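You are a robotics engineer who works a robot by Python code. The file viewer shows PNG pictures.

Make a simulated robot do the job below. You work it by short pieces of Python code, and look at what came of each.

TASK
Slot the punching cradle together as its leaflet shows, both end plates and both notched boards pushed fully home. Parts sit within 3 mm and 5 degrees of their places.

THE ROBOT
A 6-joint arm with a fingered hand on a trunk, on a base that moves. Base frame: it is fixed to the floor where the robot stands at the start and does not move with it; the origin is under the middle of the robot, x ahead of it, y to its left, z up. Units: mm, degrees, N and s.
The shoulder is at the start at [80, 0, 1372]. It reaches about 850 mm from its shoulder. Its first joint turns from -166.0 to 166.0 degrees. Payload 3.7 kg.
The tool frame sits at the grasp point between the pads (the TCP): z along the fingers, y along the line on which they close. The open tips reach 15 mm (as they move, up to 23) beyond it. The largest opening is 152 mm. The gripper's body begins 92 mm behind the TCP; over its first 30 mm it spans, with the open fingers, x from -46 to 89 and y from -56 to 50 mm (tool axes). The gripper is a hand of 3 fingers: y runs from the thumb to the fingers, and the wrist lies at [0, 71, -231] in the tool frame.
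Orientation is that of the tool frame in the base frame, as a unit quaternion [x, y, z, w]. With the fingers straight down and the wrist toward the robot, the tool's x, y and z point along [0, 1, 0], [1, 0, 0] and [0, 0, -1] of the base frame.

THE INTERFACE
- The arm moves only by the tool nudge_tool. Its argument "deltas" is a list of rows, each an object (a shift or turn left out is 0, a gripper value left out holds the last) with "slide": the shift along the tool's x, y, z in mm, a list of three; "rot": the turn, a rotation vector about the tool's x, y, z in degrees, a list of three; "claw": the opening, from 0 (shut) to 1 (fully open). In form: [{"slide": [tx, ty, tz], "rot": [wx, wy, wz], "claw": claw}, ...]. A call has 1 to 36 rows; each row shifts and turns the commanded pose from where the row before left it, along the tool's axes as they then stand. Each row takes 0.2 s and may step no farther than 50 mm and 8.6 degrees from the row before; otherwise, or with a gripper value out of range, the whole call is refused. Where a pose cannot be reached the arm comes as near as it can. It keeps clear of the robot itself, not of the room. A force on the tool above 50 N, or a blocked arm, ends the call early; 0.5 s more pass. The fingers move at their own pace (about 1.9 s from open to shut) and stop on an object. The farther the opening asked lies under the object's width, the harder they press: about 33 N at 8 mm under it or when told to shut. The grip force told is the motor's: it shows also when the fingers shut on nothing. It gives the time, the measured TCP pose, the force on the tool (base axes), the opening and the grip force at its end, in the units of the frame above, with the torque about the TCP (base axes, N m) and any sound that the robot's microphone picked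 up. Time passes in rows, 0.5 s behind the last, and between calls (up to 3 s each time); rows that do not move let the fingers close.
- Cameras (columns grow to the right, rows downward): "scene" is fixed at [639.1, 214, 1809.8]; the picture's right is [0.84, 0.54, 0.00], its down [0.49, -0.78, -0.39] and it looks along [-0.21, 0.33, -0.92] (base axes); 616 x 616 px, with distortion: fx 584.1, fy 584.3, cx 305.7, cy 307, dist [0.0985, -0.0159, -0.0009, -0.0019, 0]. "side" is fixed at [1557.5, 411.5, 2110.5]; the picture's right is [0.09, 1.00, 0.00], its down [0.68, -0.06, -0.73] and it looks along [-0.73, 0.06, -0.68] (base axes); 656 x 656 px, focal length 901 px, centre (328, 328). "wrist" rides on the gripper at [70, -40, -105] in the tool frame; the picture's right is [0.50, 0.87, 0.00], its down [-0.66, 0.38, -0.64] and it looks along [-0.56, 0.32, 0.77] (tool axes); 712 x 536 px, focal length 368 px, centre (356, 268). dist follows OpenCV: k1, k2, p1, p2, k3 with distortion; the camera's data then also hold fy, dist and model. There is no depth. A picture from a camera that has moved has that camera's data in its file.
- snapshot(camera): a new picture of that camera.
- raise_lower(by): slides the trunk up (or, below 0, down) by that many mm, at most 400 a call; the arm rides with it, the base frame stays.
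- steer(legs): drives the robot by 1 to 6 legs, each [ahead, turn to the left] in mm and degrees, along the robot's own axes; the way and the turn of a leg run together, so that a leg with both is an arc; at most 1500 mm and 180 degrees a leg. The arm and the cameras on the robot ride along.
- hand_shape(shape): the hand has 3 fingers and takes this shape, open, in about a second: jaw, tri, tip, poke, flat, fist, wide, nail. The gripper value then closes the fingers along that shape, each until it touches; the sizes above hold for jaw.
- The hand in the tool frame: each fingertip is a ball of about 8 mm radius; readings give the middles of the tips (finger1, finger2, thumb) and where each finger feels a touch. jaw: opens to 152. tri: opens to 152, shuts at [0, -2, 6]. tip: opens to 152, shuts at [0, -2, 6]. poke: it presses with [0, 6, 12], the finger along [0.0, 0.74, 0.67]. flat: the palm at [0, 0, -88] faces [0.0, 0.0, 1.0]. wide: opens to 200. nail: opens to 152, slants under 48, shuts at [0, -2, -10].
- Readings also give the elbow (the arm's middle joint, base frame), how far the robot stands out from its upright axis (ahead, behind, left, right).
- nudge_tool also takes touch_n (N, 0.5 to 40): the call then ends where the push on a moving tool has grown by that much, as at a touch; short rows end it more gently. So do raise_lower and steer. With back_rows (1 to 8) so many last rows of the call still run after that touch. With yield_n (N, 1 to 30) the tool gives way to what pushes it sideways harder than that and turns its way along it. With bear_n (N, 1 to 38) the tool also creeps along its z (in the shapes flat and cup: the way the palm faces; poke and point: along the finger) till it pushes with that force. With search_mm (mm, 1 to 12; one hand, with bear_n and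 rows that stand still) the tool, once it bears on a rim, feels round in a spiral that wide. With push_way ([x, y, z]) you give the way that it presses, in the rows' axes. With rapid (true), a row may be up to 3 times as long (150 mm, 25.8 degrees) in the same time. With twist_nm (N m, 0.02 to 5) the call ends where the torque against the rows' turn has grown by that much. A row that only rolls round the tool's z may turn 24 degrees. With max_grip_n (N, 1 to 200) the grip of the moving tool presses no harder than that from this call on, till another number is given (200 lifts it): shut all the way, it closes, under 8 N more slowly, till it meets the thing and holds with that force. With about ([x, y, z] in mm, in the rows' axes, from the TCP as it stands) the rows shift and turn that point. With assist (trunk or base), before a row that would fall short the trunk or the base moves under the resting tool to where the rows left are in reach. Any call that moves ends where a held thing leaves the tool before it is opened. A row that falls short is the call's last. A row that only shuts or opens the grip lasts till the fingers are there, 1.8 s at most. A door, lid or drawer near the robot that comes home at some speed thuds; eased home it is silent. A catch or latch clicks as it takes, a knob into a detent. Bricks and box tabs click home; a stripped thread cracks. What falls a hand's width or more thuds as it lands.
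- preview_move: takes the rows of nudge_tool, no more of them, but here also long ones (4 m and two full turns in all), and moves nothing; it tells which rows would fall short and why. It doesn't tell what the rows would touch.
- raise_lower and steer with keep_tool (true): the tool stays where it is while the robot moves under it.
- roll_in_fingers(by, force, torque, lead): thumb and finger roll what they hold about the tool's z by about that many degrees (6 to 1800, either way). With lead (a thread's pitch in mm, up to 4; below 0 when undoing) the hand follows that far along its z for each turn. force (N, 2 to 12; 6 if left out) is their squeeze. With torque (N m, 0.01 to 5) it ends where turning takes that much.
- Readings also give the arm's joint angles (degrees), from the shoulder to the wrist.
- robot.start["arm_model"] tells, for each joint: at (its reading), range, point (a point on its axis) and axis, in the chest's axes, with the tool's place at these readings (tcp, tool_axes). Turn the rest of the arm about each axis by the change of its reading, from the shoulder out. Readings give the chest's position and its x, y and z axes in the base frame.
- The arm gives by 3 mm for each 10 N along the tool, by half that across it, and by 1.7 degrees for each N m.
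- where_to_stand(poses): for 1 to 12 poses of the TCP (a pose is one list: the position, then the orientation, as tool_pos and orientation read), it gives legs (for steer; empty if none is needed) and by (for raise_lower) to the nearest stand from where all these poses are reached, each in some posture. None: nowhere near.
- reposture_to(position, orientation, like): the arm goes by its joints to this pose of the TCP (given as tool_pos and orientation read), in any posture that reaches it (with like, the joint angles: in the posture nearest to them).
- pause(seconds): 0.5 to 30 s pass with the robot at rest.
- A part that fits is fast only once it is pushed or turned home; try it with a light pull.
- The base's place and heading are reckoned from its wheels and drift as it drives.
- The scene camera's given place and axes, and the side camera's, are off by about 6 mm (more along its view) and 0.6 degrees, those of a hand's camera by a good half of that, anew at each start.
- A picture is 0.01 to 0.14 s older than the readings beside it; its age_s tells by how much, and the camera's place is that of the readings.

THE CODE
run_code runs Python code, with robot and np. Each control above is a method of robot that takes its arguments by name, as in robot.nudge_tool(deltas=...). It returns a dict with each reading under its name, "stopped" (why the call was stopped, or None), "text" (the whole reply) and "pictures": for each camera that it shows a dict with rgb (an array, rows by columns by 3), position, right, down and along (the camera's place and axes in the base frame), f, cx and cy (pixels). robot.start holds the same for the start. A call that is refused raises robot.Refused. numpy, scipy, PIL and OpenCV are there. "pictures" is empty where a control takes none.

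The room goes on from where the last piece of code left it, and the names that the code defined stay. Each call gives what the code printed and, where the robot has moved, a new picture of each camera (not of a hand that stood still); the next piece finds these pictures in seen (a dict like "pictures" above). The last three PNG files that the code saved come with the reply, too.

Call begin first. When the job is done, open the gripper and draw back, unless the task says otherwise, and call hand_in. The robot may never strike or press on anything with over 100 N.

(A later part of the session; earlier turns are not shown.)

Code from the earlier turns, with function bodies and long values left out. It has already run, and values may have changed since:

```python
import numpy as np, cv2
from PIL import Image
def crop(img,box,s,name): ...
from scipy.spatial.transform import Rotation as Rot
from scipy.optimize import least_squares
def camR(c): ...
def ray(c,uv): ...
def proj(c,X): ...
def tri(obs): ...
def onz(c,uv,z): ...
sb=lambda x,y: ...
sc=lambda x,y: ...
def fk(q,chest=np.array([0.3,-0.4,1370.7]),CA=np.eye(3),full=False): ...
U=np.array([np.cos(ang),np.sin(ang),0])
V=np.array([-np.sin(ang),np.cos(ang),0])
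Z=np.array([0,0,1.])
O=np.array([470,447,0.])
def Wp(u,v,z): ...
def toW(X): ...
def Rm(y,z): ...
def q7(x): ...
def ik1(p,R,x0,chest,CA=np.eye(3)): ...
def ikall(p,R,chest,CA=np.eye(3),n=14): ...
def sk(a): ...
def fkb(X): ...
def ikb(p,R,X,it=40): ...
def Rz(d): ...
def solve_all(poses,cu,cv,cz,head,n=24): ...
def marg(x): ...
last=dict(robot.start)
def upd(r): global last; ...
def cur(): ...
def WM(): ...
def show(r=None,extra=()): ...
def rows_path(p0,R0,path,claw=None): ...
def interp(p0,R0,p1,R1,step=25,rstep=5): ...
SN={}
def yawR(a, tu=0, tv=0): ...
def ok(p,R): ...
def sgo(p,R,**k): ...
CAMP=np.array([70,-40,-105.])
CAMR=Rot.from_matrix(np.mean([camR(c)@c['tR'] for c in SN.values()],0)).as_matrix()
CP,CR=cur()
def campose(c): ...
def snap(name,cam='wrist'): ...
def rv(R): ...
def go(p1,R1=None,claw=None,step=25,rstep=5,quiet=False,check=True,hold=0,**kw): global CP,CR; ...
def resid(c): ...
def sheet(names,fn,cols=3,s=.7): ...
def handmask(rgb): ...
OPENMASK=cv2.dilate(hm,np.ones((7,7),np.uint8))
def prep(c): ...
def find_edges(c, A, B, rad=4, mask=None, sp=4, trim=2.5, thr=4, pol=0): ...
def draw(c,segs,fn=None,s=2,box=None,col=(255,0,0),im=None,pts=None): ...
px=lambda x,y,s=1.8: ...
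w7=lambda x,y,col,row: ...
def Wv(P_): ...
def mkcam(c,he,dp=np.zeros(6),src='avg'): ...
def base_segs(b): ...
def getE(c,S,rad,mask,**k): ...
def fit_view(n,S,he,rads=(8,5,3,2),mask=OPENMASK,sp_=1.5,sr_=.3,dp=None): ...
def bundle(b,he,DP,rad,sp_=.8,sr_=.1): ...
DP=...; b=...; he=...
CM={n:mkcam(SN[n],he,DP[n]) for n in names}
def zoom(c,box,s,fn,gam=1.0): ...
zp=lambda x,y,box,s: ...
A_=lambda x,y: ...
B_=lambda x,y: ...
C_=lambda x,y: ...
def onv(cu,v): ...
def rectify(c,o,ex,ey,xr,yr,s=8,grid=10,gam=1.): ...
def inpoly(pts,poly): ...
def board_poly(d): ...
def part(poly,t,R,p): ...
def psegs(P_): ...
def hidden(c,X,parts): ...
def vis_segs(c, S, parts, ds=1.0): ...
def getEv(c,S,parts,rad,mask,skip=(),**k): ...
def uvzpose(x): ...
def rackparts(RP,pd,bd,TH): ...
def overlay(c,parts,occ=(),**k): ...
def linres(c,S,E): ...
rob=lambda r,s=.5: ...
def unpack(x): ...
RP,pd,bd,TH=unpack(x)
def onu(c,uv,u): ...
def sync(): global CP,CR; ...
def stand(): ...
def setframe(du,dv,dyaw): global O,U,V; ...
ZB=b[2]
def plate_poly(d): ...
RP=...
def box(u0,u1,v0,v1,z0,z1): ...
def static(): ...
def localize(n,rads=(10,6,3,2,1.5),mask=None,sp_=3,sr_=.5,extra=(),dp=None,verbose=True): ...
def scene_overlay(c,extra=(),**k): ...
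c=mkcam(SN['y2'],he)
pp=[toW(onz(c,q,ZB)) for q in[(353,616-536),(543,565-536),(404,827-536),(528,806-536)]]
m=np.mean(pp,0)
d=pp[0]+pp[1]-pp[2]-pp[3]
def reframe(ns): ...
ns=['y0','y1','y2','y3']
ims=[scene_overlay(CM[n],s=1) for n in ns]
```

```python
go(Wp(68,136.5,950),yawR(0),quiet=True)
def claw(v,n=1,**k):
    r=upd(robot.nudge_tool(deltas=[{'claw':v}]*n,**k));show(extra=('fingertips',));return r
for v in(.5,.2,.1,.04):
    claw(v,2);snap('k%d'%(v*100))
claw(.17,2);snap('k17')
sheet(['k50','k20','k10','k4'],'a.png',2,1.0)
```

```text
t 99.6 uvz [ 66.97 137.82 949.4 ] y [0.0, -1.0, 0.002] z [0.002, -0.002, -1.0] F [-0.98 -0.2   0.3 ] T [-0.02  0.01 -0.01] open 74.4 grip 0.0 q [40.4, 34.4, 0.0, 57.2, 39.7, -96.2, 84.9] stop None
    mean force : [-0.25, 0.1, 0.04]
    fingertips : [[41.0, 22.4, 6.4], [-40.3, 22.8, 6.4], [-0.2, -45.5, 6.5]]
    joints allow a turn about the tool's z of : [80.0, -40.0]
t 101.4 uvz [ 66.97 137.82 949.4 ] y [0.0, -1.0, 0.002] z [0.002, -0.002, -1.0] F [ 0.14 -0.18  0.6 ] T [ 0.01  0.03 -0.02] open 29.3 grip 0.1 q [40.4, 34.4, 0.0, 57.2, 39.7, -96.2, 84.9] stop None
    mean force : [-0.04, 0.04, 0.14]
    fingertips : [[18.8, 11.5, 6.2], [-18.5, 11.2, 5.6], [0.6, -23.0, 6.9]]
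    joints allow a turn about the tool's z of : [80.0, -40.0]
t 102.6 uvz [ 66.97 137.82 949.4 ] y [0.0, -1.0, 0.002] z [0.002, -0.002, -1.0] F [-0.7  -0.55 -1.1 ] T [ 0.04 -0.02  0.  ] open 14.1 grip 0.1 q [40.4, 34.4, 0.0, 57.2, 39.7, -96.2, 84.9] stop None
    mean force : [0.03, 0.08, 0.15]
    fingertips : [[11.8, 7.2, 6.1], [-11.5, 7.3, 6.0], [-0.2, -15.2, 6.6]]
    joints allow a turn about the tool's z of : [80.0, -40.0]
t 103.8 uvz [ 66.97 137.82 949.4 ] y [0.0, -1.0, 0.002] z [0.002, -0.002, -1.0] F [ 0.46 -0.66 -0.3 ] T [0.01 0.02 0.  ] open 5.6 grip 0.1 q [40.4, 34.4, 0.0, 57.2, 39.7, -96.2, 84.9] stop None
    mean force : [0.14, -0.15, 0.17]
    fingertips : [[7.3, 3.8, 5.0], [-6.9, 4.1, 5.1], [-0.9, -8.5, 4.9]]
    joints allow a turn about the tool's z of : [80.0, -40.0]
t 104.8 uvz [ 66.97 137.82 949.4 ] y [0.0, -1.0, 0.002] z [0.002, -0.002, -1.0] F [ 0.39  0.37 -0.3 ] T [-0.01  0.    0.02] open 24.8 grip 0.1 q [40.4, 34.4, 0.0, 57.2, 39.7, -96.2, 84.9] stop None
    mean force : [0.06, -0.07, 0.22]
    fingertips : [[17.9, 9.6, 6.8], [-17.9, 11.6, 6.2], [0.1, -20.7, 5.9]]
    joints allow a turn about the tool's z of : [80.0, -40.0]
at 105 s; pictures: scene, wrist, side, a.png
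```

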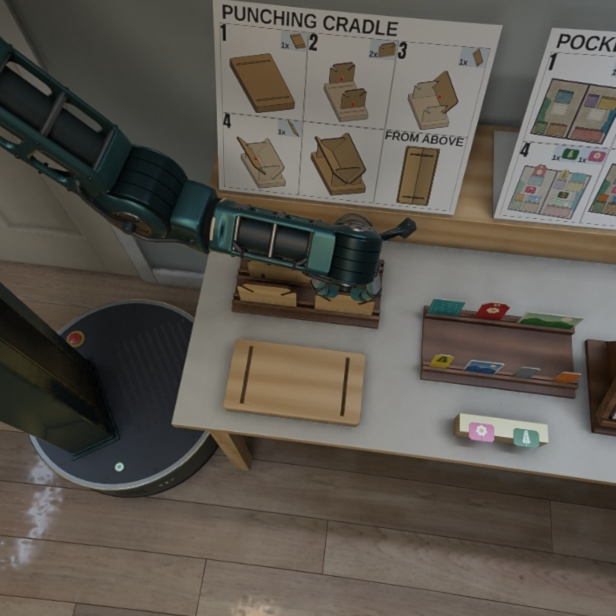

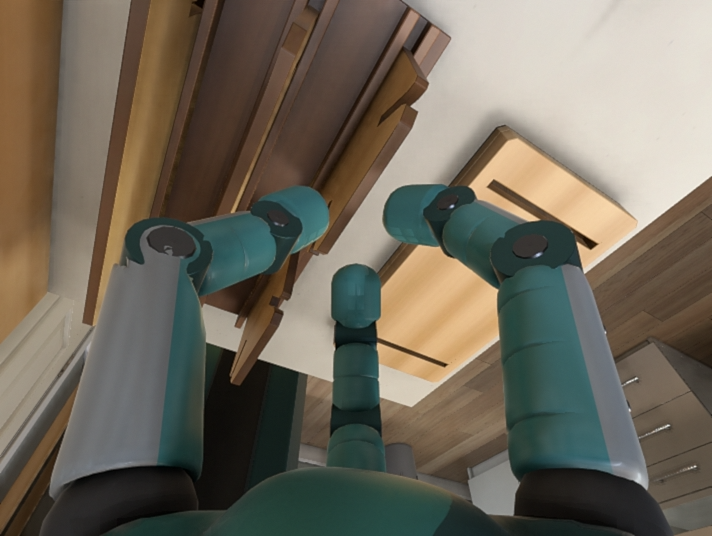

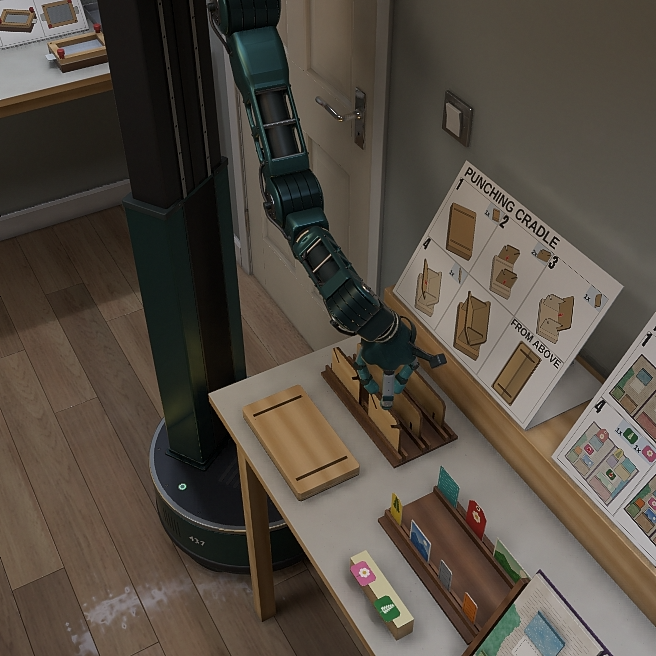

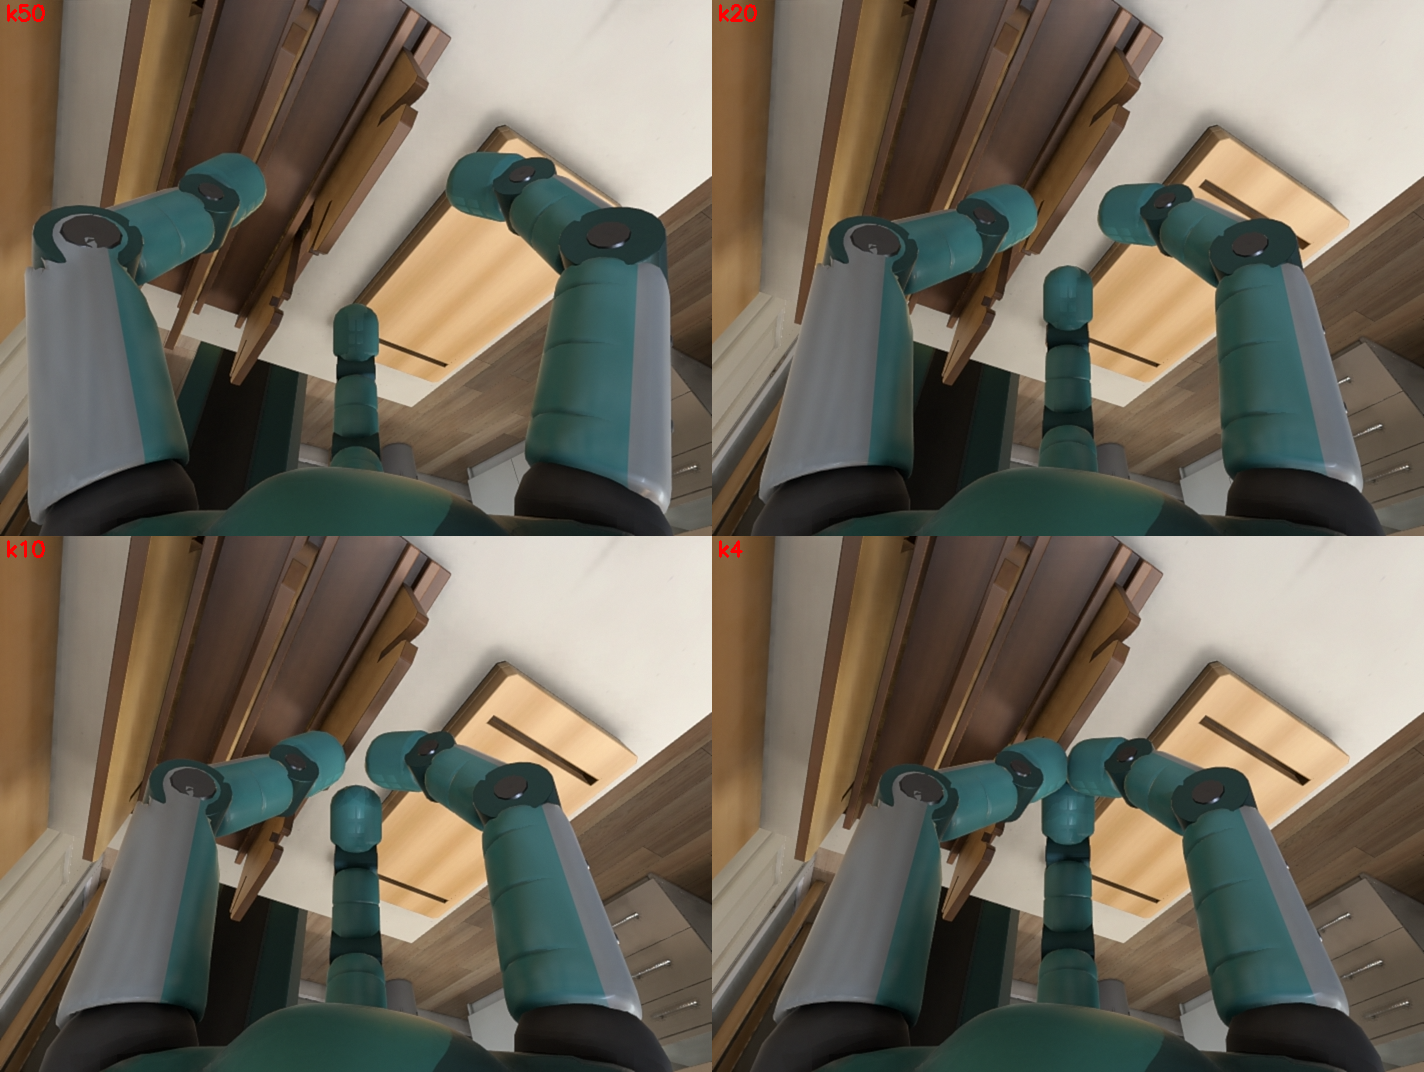

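```python
from scipy.ndimage import binary_fill_holes
def hmask(n,d=7):
    f=cv2.GaussianBlur(SN[n]['rgb'],(0,0),1.0).astype(int)
    m=(((f[...,1]-f[...,0])>4)|((f[...,2]-f[...,0])>3)).astype(np.uint8)
    m=cv2.morphologyEx(m,cv2.MORPH_OPEN,np.ones((3,3),np.uint8))
    k,lab,st,_=cv2.connectedComponentsWithStats(m);m=np.isin(lab,[i for i in range(1,k) if st[i,4]>600]).astype(np.uint8)
    m=cv2.morphologyEx(m,cv2.MORPH_CLOSE,cv2.getStructuringElement(cv2.MORPH_ELLIPSE,(9,9)))
    h=binary_fill_holes(m)&(m==0);k,lab,st,_=cv2.connectedComponentsWithStats(h.astype(np.uint8));m|=np.isin(lab,[i for i in range(1,k) if st[i,4]<1500]).astype(np.uint8)
    m[462:]=1;m[315:,328:386]=1
    return cv2.dilate(m,cv2.getStructuringElement(cv2.MORPH_ELLIPSE,(d,d)))
TCAM=dict(position=CAMP+he[:3],f=368.,cx=355.5,cy=267.5);M=CAMR@Rot.from_rotvec(np.radians(he[3:6])).as_matrix().T;TCAM.update(right=M[0],down=M[1],along=M[2])
def onx(uv,x):
    o,d=ray(TCAM,uv);return o+d*(x-o[0])/d[0]
print('thumb joints',onx((274,214),8),onx((170,240),10),'tip',onx((305,210),0),proj(TCAM,last['fingertips']))
def retrue(c):
    # take the pose seen in the picture as the commanded one
    global CP,CR
    CP,CR=c['P'].copy(),c['R'].copy()
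def look(n,rads=(4,2.5,1.5),**k):
    snap(n);return localize(n,rads=rads,mask=hmask(n),sp_=1.5,sr_=.3,**k)
go(Wp(68,136.4,930),yawR(0),claw=.19,hold=2,quiet=True)
c=look('g0');retrue(c)
go(Wp(68,136.4,922),yawR(0),hold=2,quiet=True)
c=look('g1');print(toW(c['P']));retrue(c)
go(Wp(68,136.4,896.5),yawR(0),step=5,touch_n=4)
c=look('g2');print(toW(c['P']),WM()@rv(c['R']@yawR(0).T))
im=scene_overlay(c,s=2);Image.fromarray(im).save('a.png');Image.fromarray(hmask('g2')*255).save('b.png')
```

```text
thumb joints [  8.   -33.75 -14.11] [ 10.   -53.44 -43.48] tip [  0.  -22.5   8.9] [[404.93 214.64]
 [359.85 280.47]
 [308.71 216.26]]
g0 dp [ 0.11  1.16  0.28  0.   -0.    0.09] n 1054 med 0.24 | true-cmd [-0.03  3.59 -0.67] [-0.17 -0.06  0.03]
g1 dp [ 0.02  0.9  -0.37 -0.05  0.02  0.07] n 1071 med 0.24 | true-cmd [0.09 0.13 0.39] [ 0.34 -0.    0.03]
[ 68.09 136.53 922.39]
t 107.9 uvz [ 65.84 134.48 896.3 ] y [-0.002, -1.0, 0.002] z [0.002, -0.002, -1.0] F [-0.49 -0.1  -0.5 ] T [0.01 0.02 0.  ] open 28.1 grip 0.0 q [40.9, 39.0, 0.0, 36.5, 39.6, -84.1, 74.3] stop None
    joints allow a turn about the tool's z of : [80.0, -10.0]
g2 dp [ 1.21  1.12 -0.21  0.07  0.01  0.06] n 1155 med 0.24 | true-cmd [-0.44 -1.01 -0.65] [-0.09 -0.04  0.01]
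[ 67.56 135.39 895.85] [-0.09 -0.04  0.01]
at 108 s; pictures: scene, wrist, side, a.png, b.png
```

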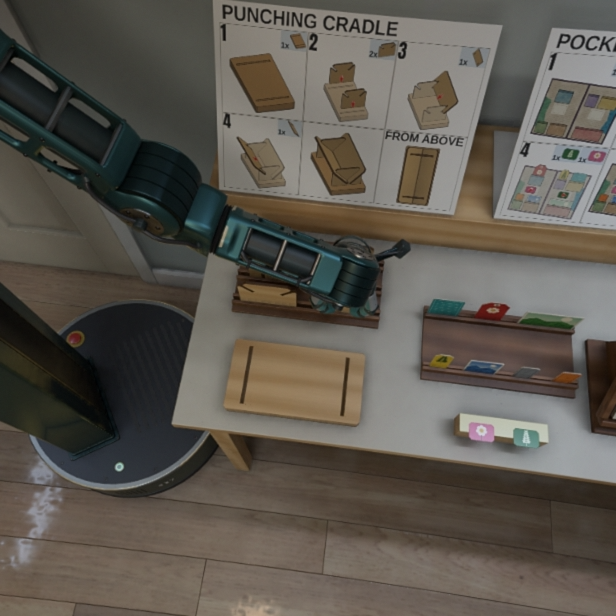

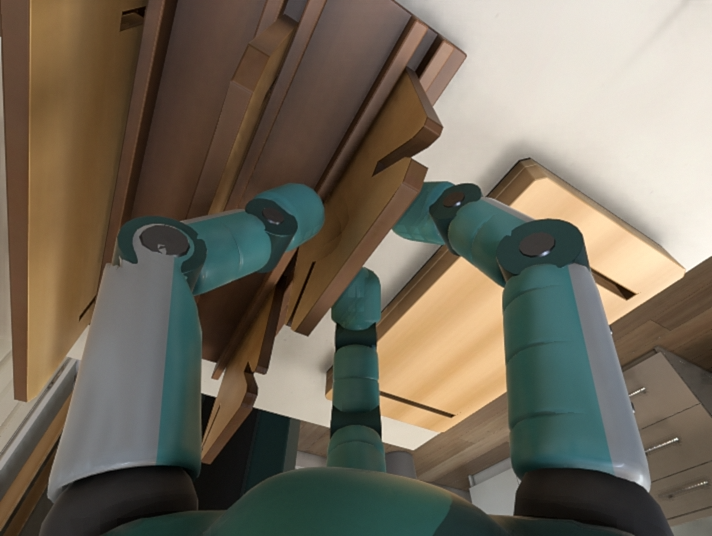

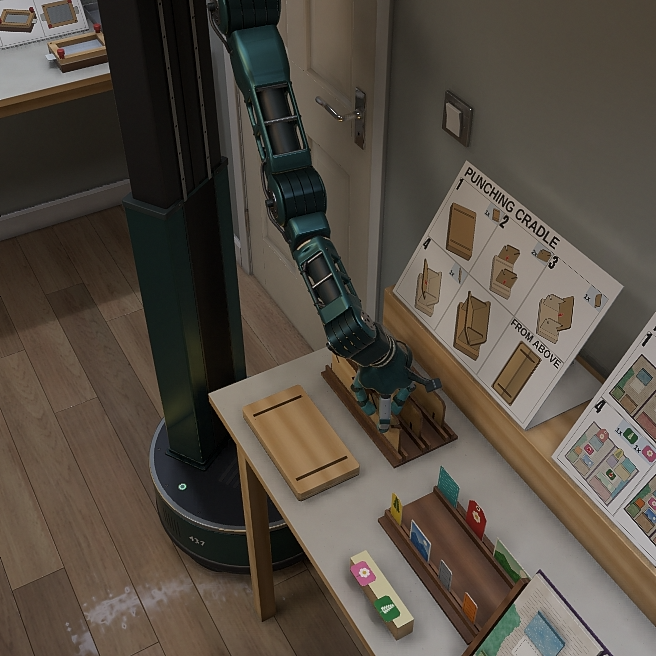

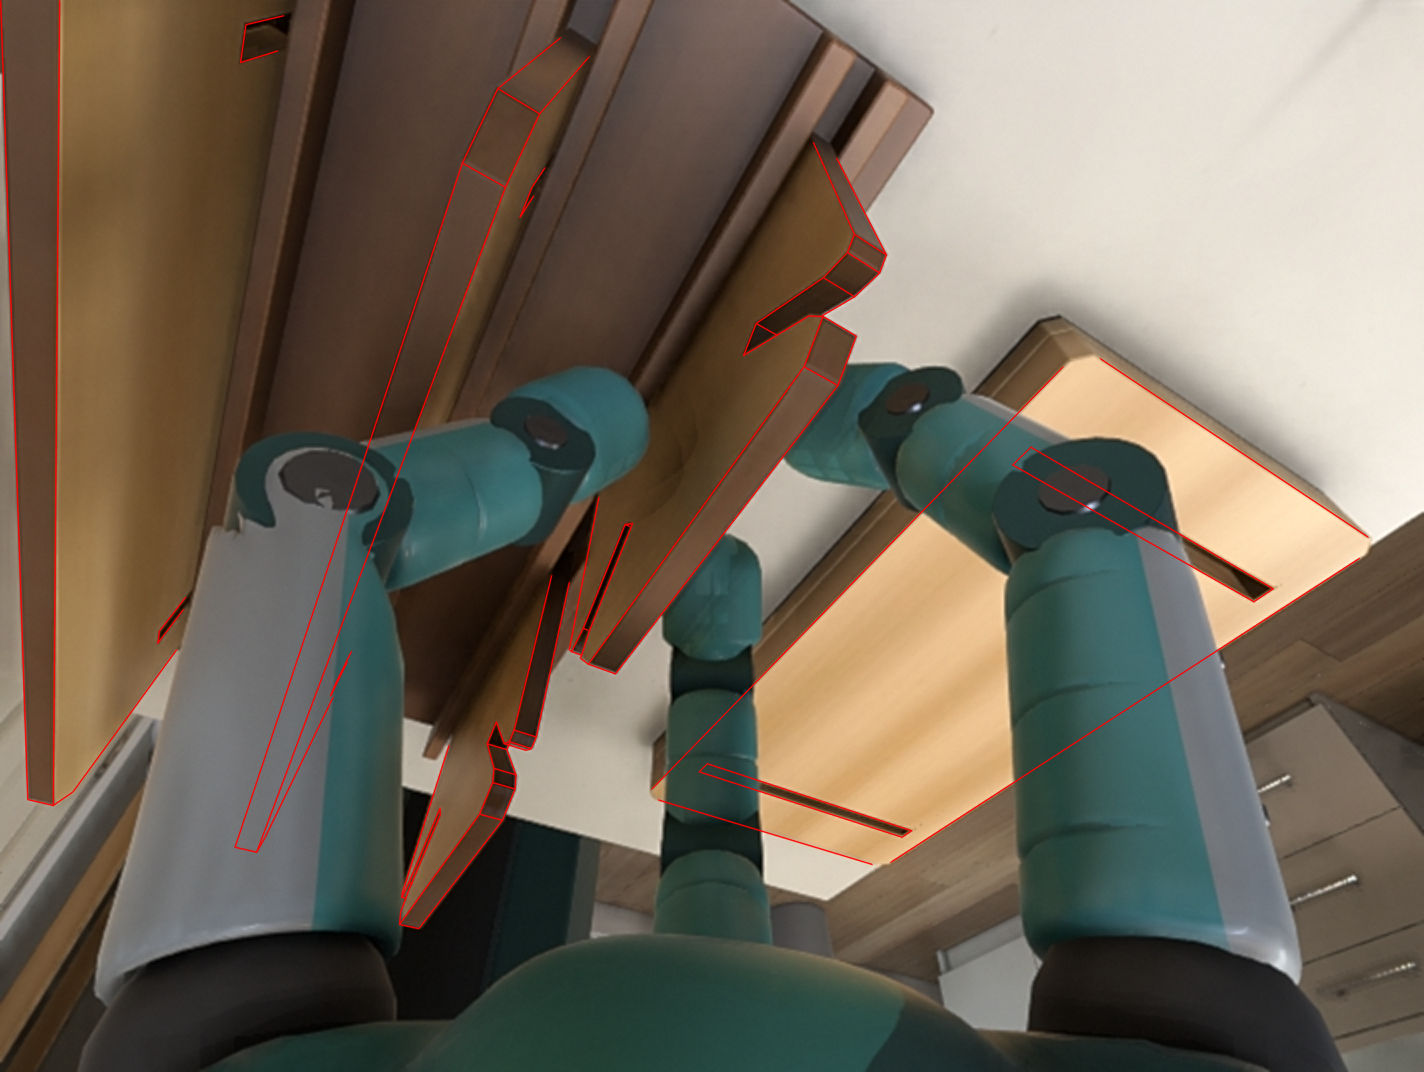

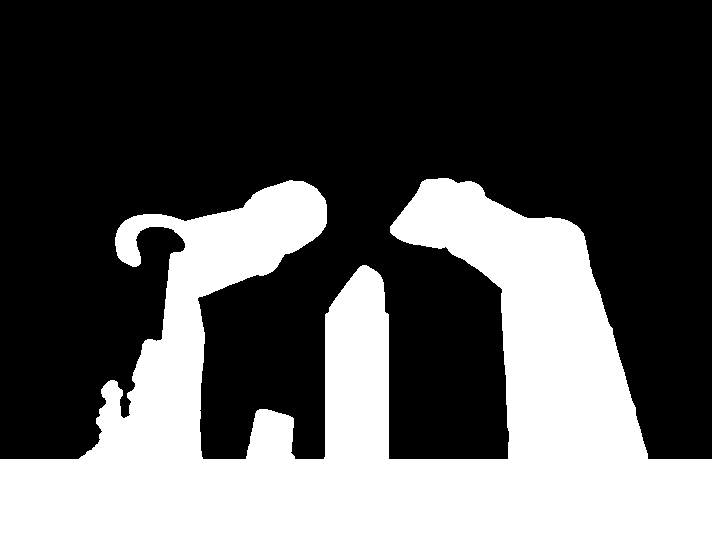

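```python
_hm=hmask
def hmask(n,d=7):
    m=_hm(n,d);cv2.fillPoly(m,[np.array([(40,500),(100,262),(112,230),(140,212),(210,215),(232,240),(215,300),(205,480)])],1);return m
retrue(c);go(Wp(68,136.4,896.5),yawR(0),hold=1,quiet=True)
claw(.12,1);r=claw(0,3);print(r['text'])
c=look('g3');scene_overlay(c,s=2,fn='a.png');
```

```text
t 109.3 uvz [ 67.44 135.06 897.4 ] y [0.0, -1.0, 0.004] z [-0.001, -0.004, -1.0] F [ 0.39  0.37 -0.4 ] T [ 0.03 -0.05 -0.02] open 19.1 grip 0.0 q [40.8, 39.1, 0.0, 36.4, 39.6, -84.1, 74.4] stop None
    mean force : [-0.02, 0.04, 0.22]
    fingertips : [[10.3, 6.0, 3.6], [-10.0, 5.5, 2.6], [0.4, -15.7, 4.7]]
    joints allow a turn about the tool's z of : [80.0, -10.0]
t 110.8 uvz [ 67.36 134.65 897.3 ] y [0.0, -1.0, 0.004] z [-0.001, -0.004, -1.0] F [ 0.3   0.63 -0.3 ] T [-0.01  0.02  0.  ] open 7.6 grip 33.0 q [40.8, 39.1, 0.0, 36.4, 39.6, -84.1, 74.4] stop None
    mean force : [0.05, 0.04, 0.22]
    fingertips : [[4.7, 2.5, 3.8], [-4.5, 2.8, 4.0], [0.5, -13.0, 6.3]]
    touch : [None, None, [-0.3, -8.4, 6.0]]
    joints allow a turn about the tool's z of : [80.0, -10.0]
clock: 110.8
tool_pos: [479.9, 598.7, 897.3]
orientation: [0.976, 0.218, 0.0, 0.002]
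wrist_force: [0.0, 0.7, -0.3]
mean force: [0.05, 0.04, 0.22]
ft_torque: [-0.02, 0.01, 0.0]
opening: 7.6
grip_force: 33.0
shape: jaw
fingertips: [[4.7, 2.5, 3.8], [-4.5, 2.8, 4.0], [0.5, -13.0, 6.3]]
touch: [-, -, [-0.3, -8.4, 6.0]]
joint angles: [40.8, 39.1, 0.0, 36.4, 39.6, -84.1, 74.4]
elbow: [273.4, 467.6, 1227.8]
joints allow a turn about the tool's z of: [80.0, -10.0]
trunk travel left (down, up): [-832.0, 8.0]
robot x, y, heading: [0.2, 326.0, 57.6]
stands out: [597.0, 268.0, 304.0, 380.0]
chest position: [0.3, 326.3, 1470.7]
chest axes: [[0.5348, 0.845, 0.0], [-0.845, 0.5348, 0.0002], [0.0002, -0.0001, 1.0]]
g3 dp [ 1.08  1.03  0.78  0.31 -0.15 -0.17] n 1078 med 0.45 | true-cmd [ 0.71 -0.9   0.87] [ 0.08 -0.16 -0.16]
at 111 s; pictures: scene, wrist, side, a.png
```

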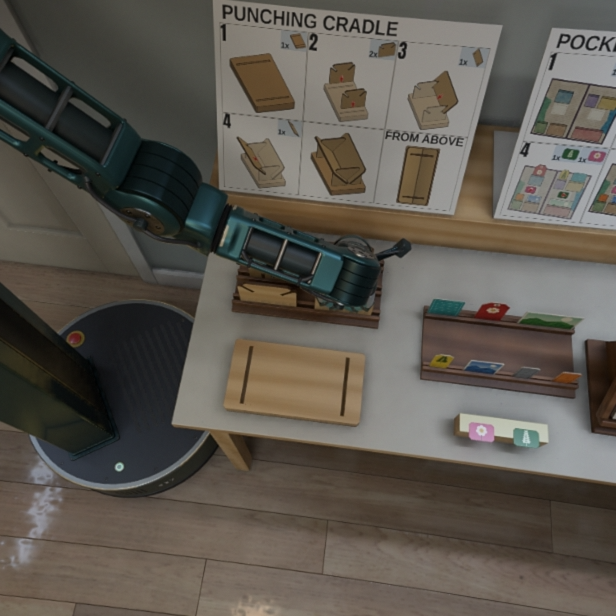

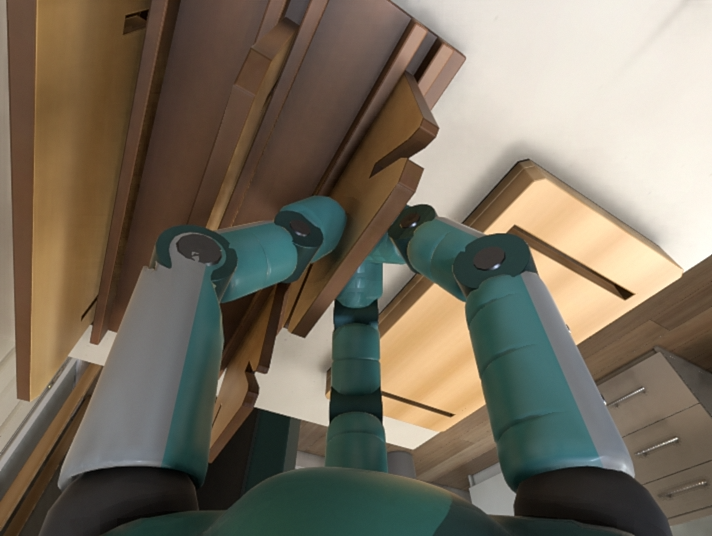

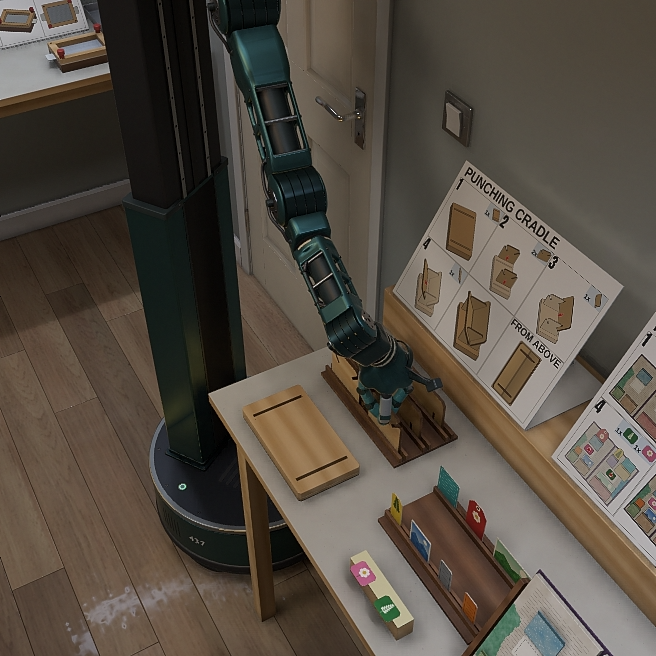

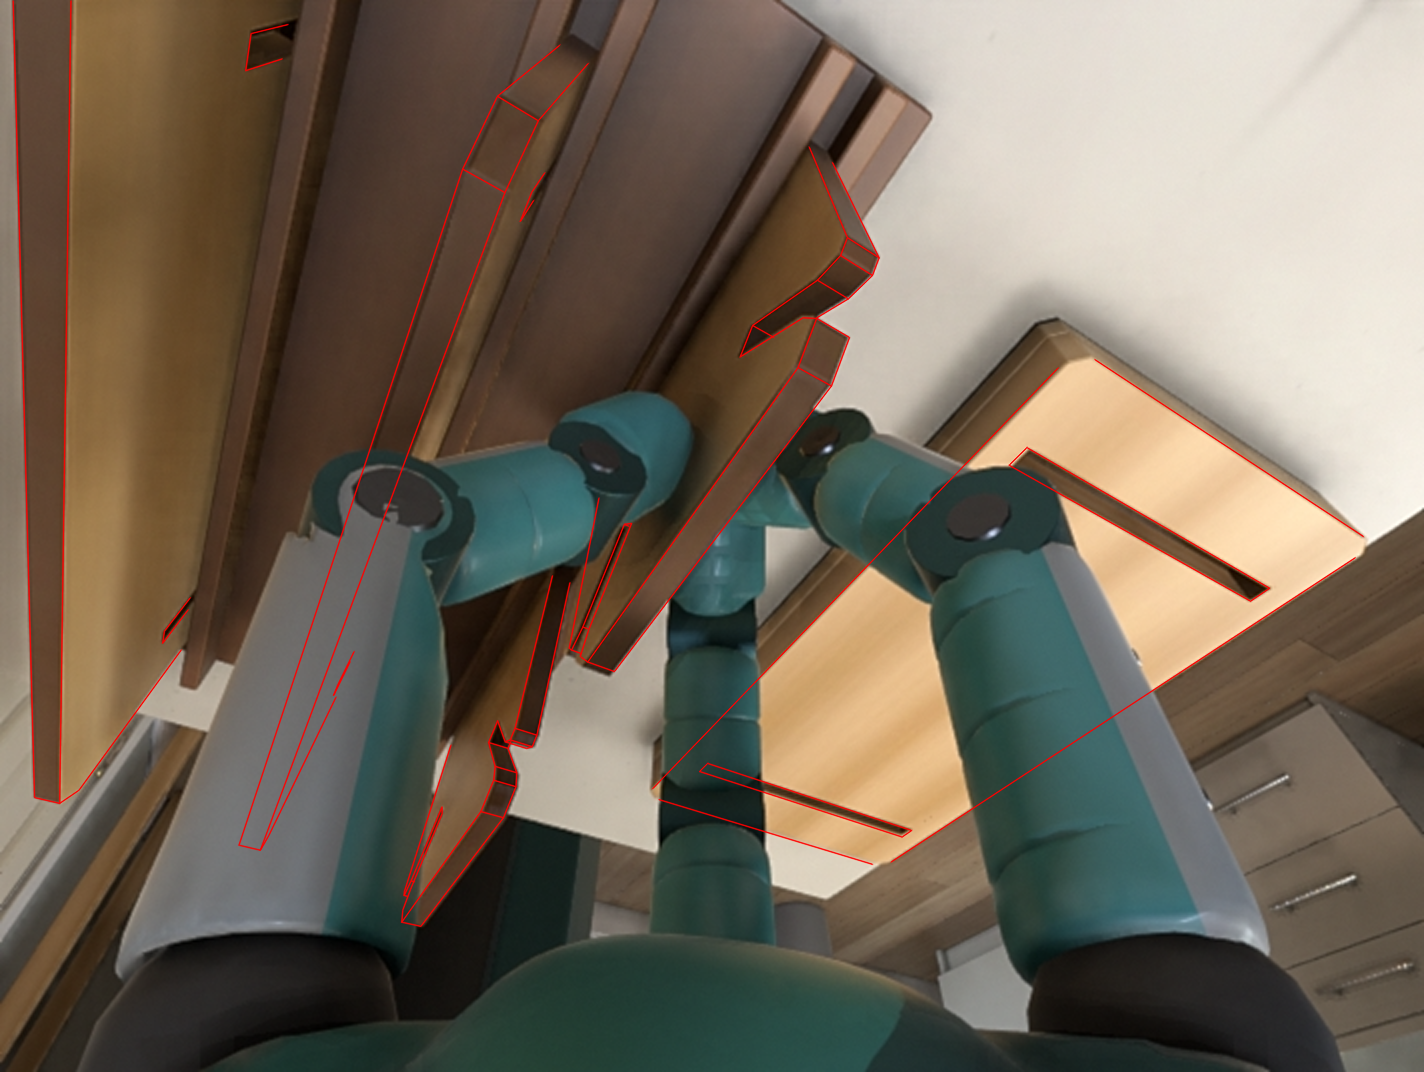

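```python
HELD=None
def tcam(n): return dict(TCAM,rgb=SN[n]['rgb'],g=prep(SN[n]))
def heldpart(kind,h):
    # h: x,y,z of top-edge middle in tool frame, rotvec(deg) about tool axes
    R=Rot.from_rotvec(np.radians(h[3:6])).as_matrix()@np.diag([1,-1,-1.])
    return part(plate_poly(pd) if kind=='p' else board_poly(bd),TH,R,np.array(h[:3],float))
def fitheld(n,kind,h,rads=(5,3,2,1.5),occ=(),skip=(),verbose=True):
    c=tcam(n);m=hmask(n);h0=np.array(h,float);h=h0.copy()
    for rad in rads:
        P_=heldpart(kind,h);E=getEv(c,psegs(P_),[P_]+list(occ),rad,m,skip=skip,trim=2,sp=2)
        s=least_squares(lambda x:np.r_[rob(linres(c,psegs(heldpart(kind,x)),E),max(.5,rad/4)),(x-h0)/3],h,max_nfev=15);h=s.x
    r=linres(c,psegs(heldpart(kind,h)),E)
    if verbose: print(n,'held',h,'sd',np.sqrt(np.diag(np.linalg.inv(s.jac.T@s.jac))),len(r),round(float(np.median(abs(r))),2))
    return h
def inworld(P_,c): return part(P_['poly'],P_['t'],c['R']@P_['R'],c['P']+c['R']@P_['p'])
def intool(P_,c): return part(P_['poly'],P_['t'],c['R'].T@P_['R'],c['R'].T@(P_['p']-c['P']))
RP.pop('B')
h=fitheld('g3','p',[-.7,-4.7,-15.3,0,0,0],occ=[intool(p_,c) for p_ in static()[1]])
go(CP+6*Z,step=2,hold=3);show(extra=('fingertips',))
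c=look('g4',extra=[inworld(heldpart('p',h),c)])
h=fitheld('g4','p',h,occ=[intool(p_,c) for p_ in static()[1]])
scene_overlay(c,[inworld(heldpart('p',h),c)],s=3,box=(200,40,560,400),fn='a.png');
```

```text
g3 held [ -0.15  -5.54 -16.99   0.05  -0.41   0.01] sd [0.04 0.04 0.1  0.08 0.08 0.04] 376 0.3
t 112.1 uvz [ 67.86 134.53 903.4 ] y [0.0, -1.0, 0.004] z [-0.001, -0.004, -1.0] F [0.04 0.09 1.3 ] T [-0.02  0.03  0.02] open 7.5 grip 32.9 q [40.9, 38.0, 0.0, 40.2, 39.4, -86.2, 76.0] stop None
    mean force : [-0.02, 0.07, -0.4]
    touch : [None, None, [0.1, -7.8, 5.3]]
    joints allow a turn about the tool's z of : [80.0, -10.0]
t 112.1 uvz [ 67.86 134.53 903.4 ] y [0.0, -1.0, 0.004] z [-0.001, -0.004, -1.0] F [0.04 0.09 1.3 ] T [-0.02  0.03  0.02] open 7.5 grip 32.9 q [40.9, 38.0, 0.0, 40.2, 39.4, -86.2, 76.0] stop None
    mean force : [-0.02, 0.07, -0.4]
    fingertips : [[4.7, 2.5, 3.8], [-4.5, 2.8, 4.0], [0.5, -13.0, 6.3]]
    touch : [None, None, [0.1, -7.8, 5.3]]
    joints allow a turn about the tool's z of : [80.0, -10.0]
g4 dp [ 0.24  1.5  -0.39  0.01  0.1   0.02] n 885 med 0.22 | true-cmd [-0.03 -0.43  0.77] [-0.19  0.04  0.03]
g4 held [ -0.09  -5.67 -17.13  -0.18  -0.59  -0.02] sd [0.04 0.05 0.12 0.08 0.07 0.03] 396 0.28
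at 112 s; pictures: scene, wrist, side, a.png
```

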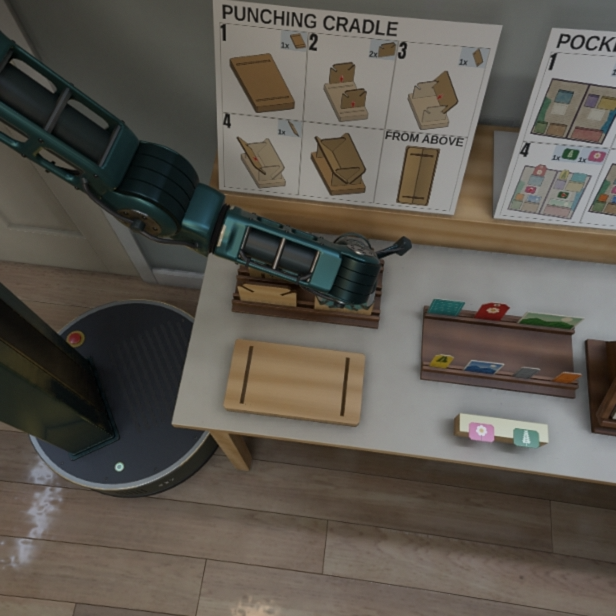

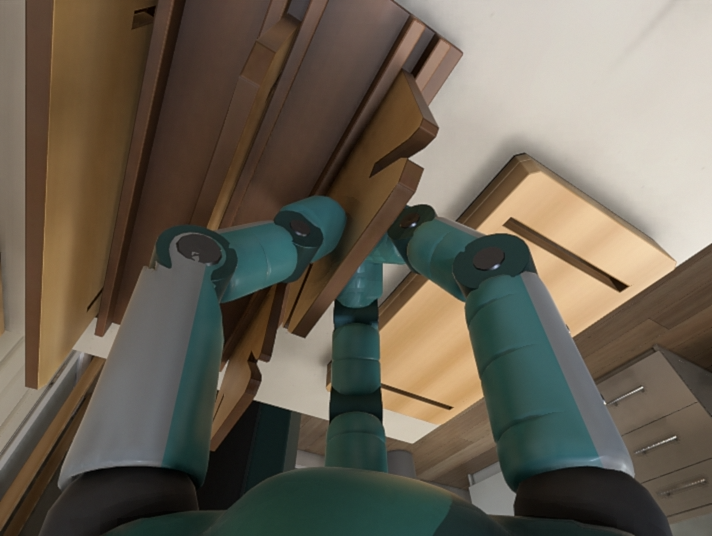

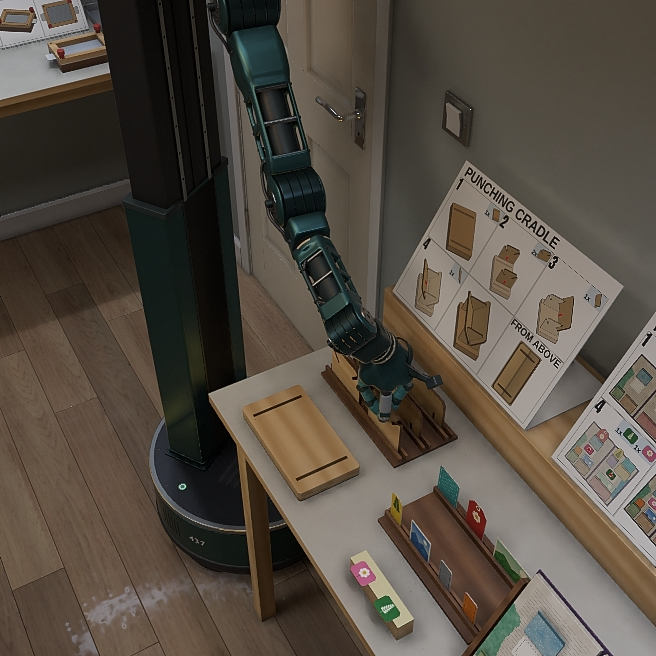

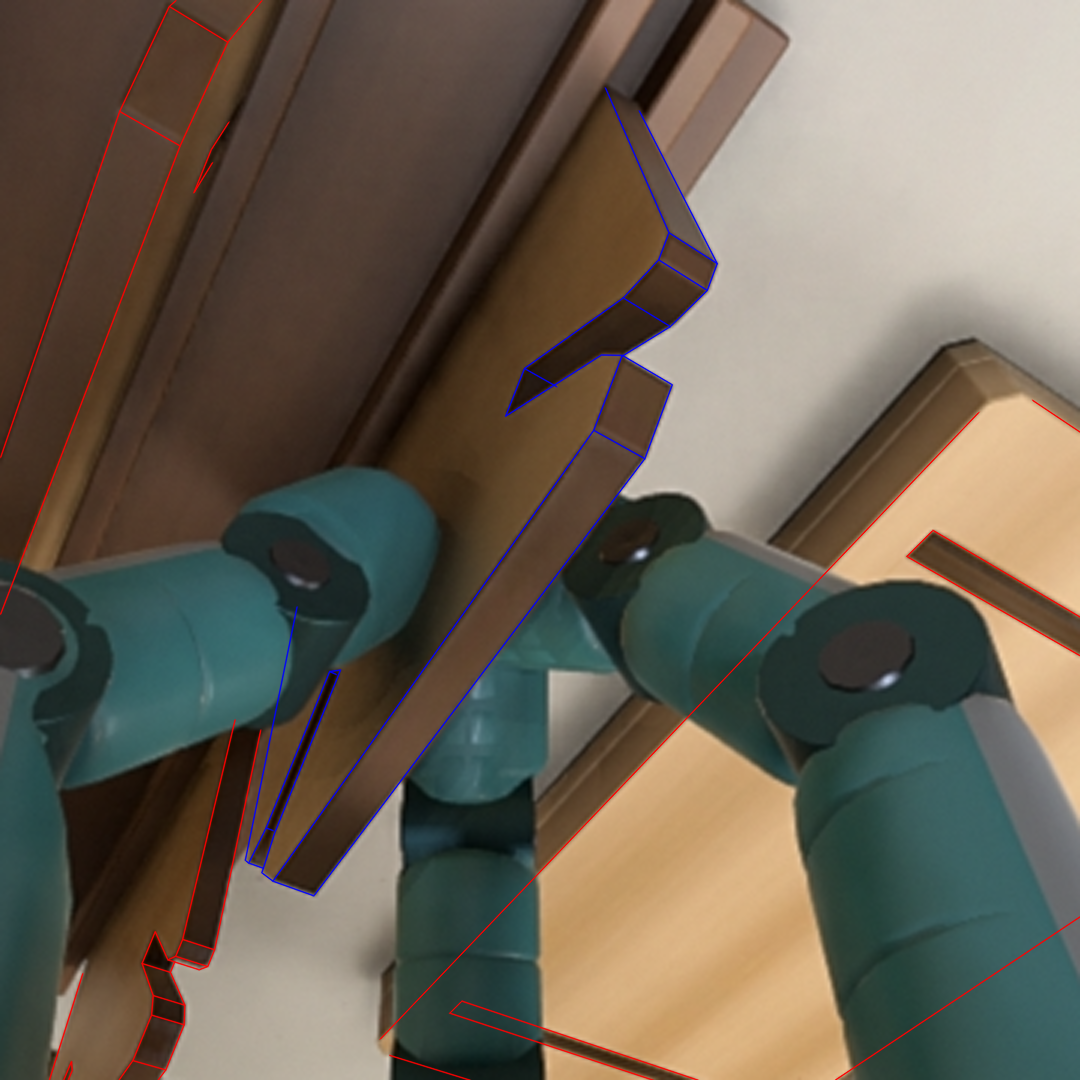

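```python
retrue(c)
go(CP+30*Z,step=6,hold=2,quiet=True)
c=look('g5',extra=[inworld(heldpart('p',h),mkcam(snap('g5'),he))]);h=fitheld('g5','p',h)
go(Wp(75,40,935),yawR(0),step=12,quiet=True)
def toolfor(h,Rw,pw):
    # tool pose that puts the held part at pose (Rw,pw)
    P_=heldpart('p',h);R=Rw@P_['R'].T;return pw-R@P_['p'],R
Rslot=Rz(-90)@WM().T
p,R=toolfor(h,Rslot,Wp(85,0,ZB+82+15))
go(p,R,step=10,rstep=4,hold=3)
def lookh(n,kind,h,rads=(4,2.5,1.5),occ=False,skip=()):
    snap(n);c0=mkcam(SN[n],he)
    h=fitheld(n,kind,h,rads=rads,skip=skip,occ=[intool(p_,c0) for p_ in sum(static(),[])] if occ else ())
    c=localize(n,rads=rads,mask=hmask(n),sp_=1.5,sr_=.3,extra=[inworld(heldpart(kind,h),c0)])
    return c,h,inworld(heldpart(kind,h),c)
def report(P_,Rw,pw,H):
    e=Rw.T@(P_['p']+P_['R']@[0,0,-H]-(pw+Rw@[0,0,-H]));a=rv(Rw.T@P_['R'])
    print('bottom-edge middle off (along, normal, up)',e,'turn about (along,normal,up)',a);return e,a
c,h,Pw=lookh('g6','p',h);report(Pw,Rslot,Wp(85,0,ZB+82),82)
scene_overlay(c,[Pw],s=3,box=(150,0,600,400),fn='a.png');
```

```text
g5 dp [ 0.78  1.01  0.51 -0.05  0.04  0.04] n 814 med 0.17 | true-cmd [0.32 0.79 0.12] [-0.   -0.    0.01]
g5 held [ -0.18  -5.51 -16.93   0.19  -0.43  -0.09] sd [0.04 0.04 0.1  0.03 0.05 0.03] 479 0.27
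t 121.3 uvz [ 79.29  -1.09 921.5 ] y [-1.0, -0.003, 0.005] z [-0.005, -0.008, -1.0] F [ 0.53  0.42 -0.7 ] T [0.01 0.   0.  ] open 7.5 grip 33.2 q [50.3, 26.5, 0.0, 65.3, 13.6, -54.2, 157.8] stop None
    mean force : [0.42, -0.06, -0.27]
    touch : [None, None, [-0.2, -7.7, 5.5]]
    joints allow a turn about the tool's z of : [10.0, -70.0]
g6 held [ -0.13  -5.53 -17.01   0.3   -0.36  -0.08] sd [0.04 0.04 0.1  0.03 0.05 0.03] 488 0.23
g6 dp [-0.62 -0.43  0.19  0.08  0.04  0.06] n 611 med 0.22 | true-cmd [-0.25 -1.79  0.13] [0.12 0.16 0.25]
bottom-edge middle off (along, normal, up) [ 1.79 -0.25 15.2 ] turn about (along,normal,up) [-0.04  0.05  0.23]
at 121 s; pictures: scene, wrist, side, a.png
```

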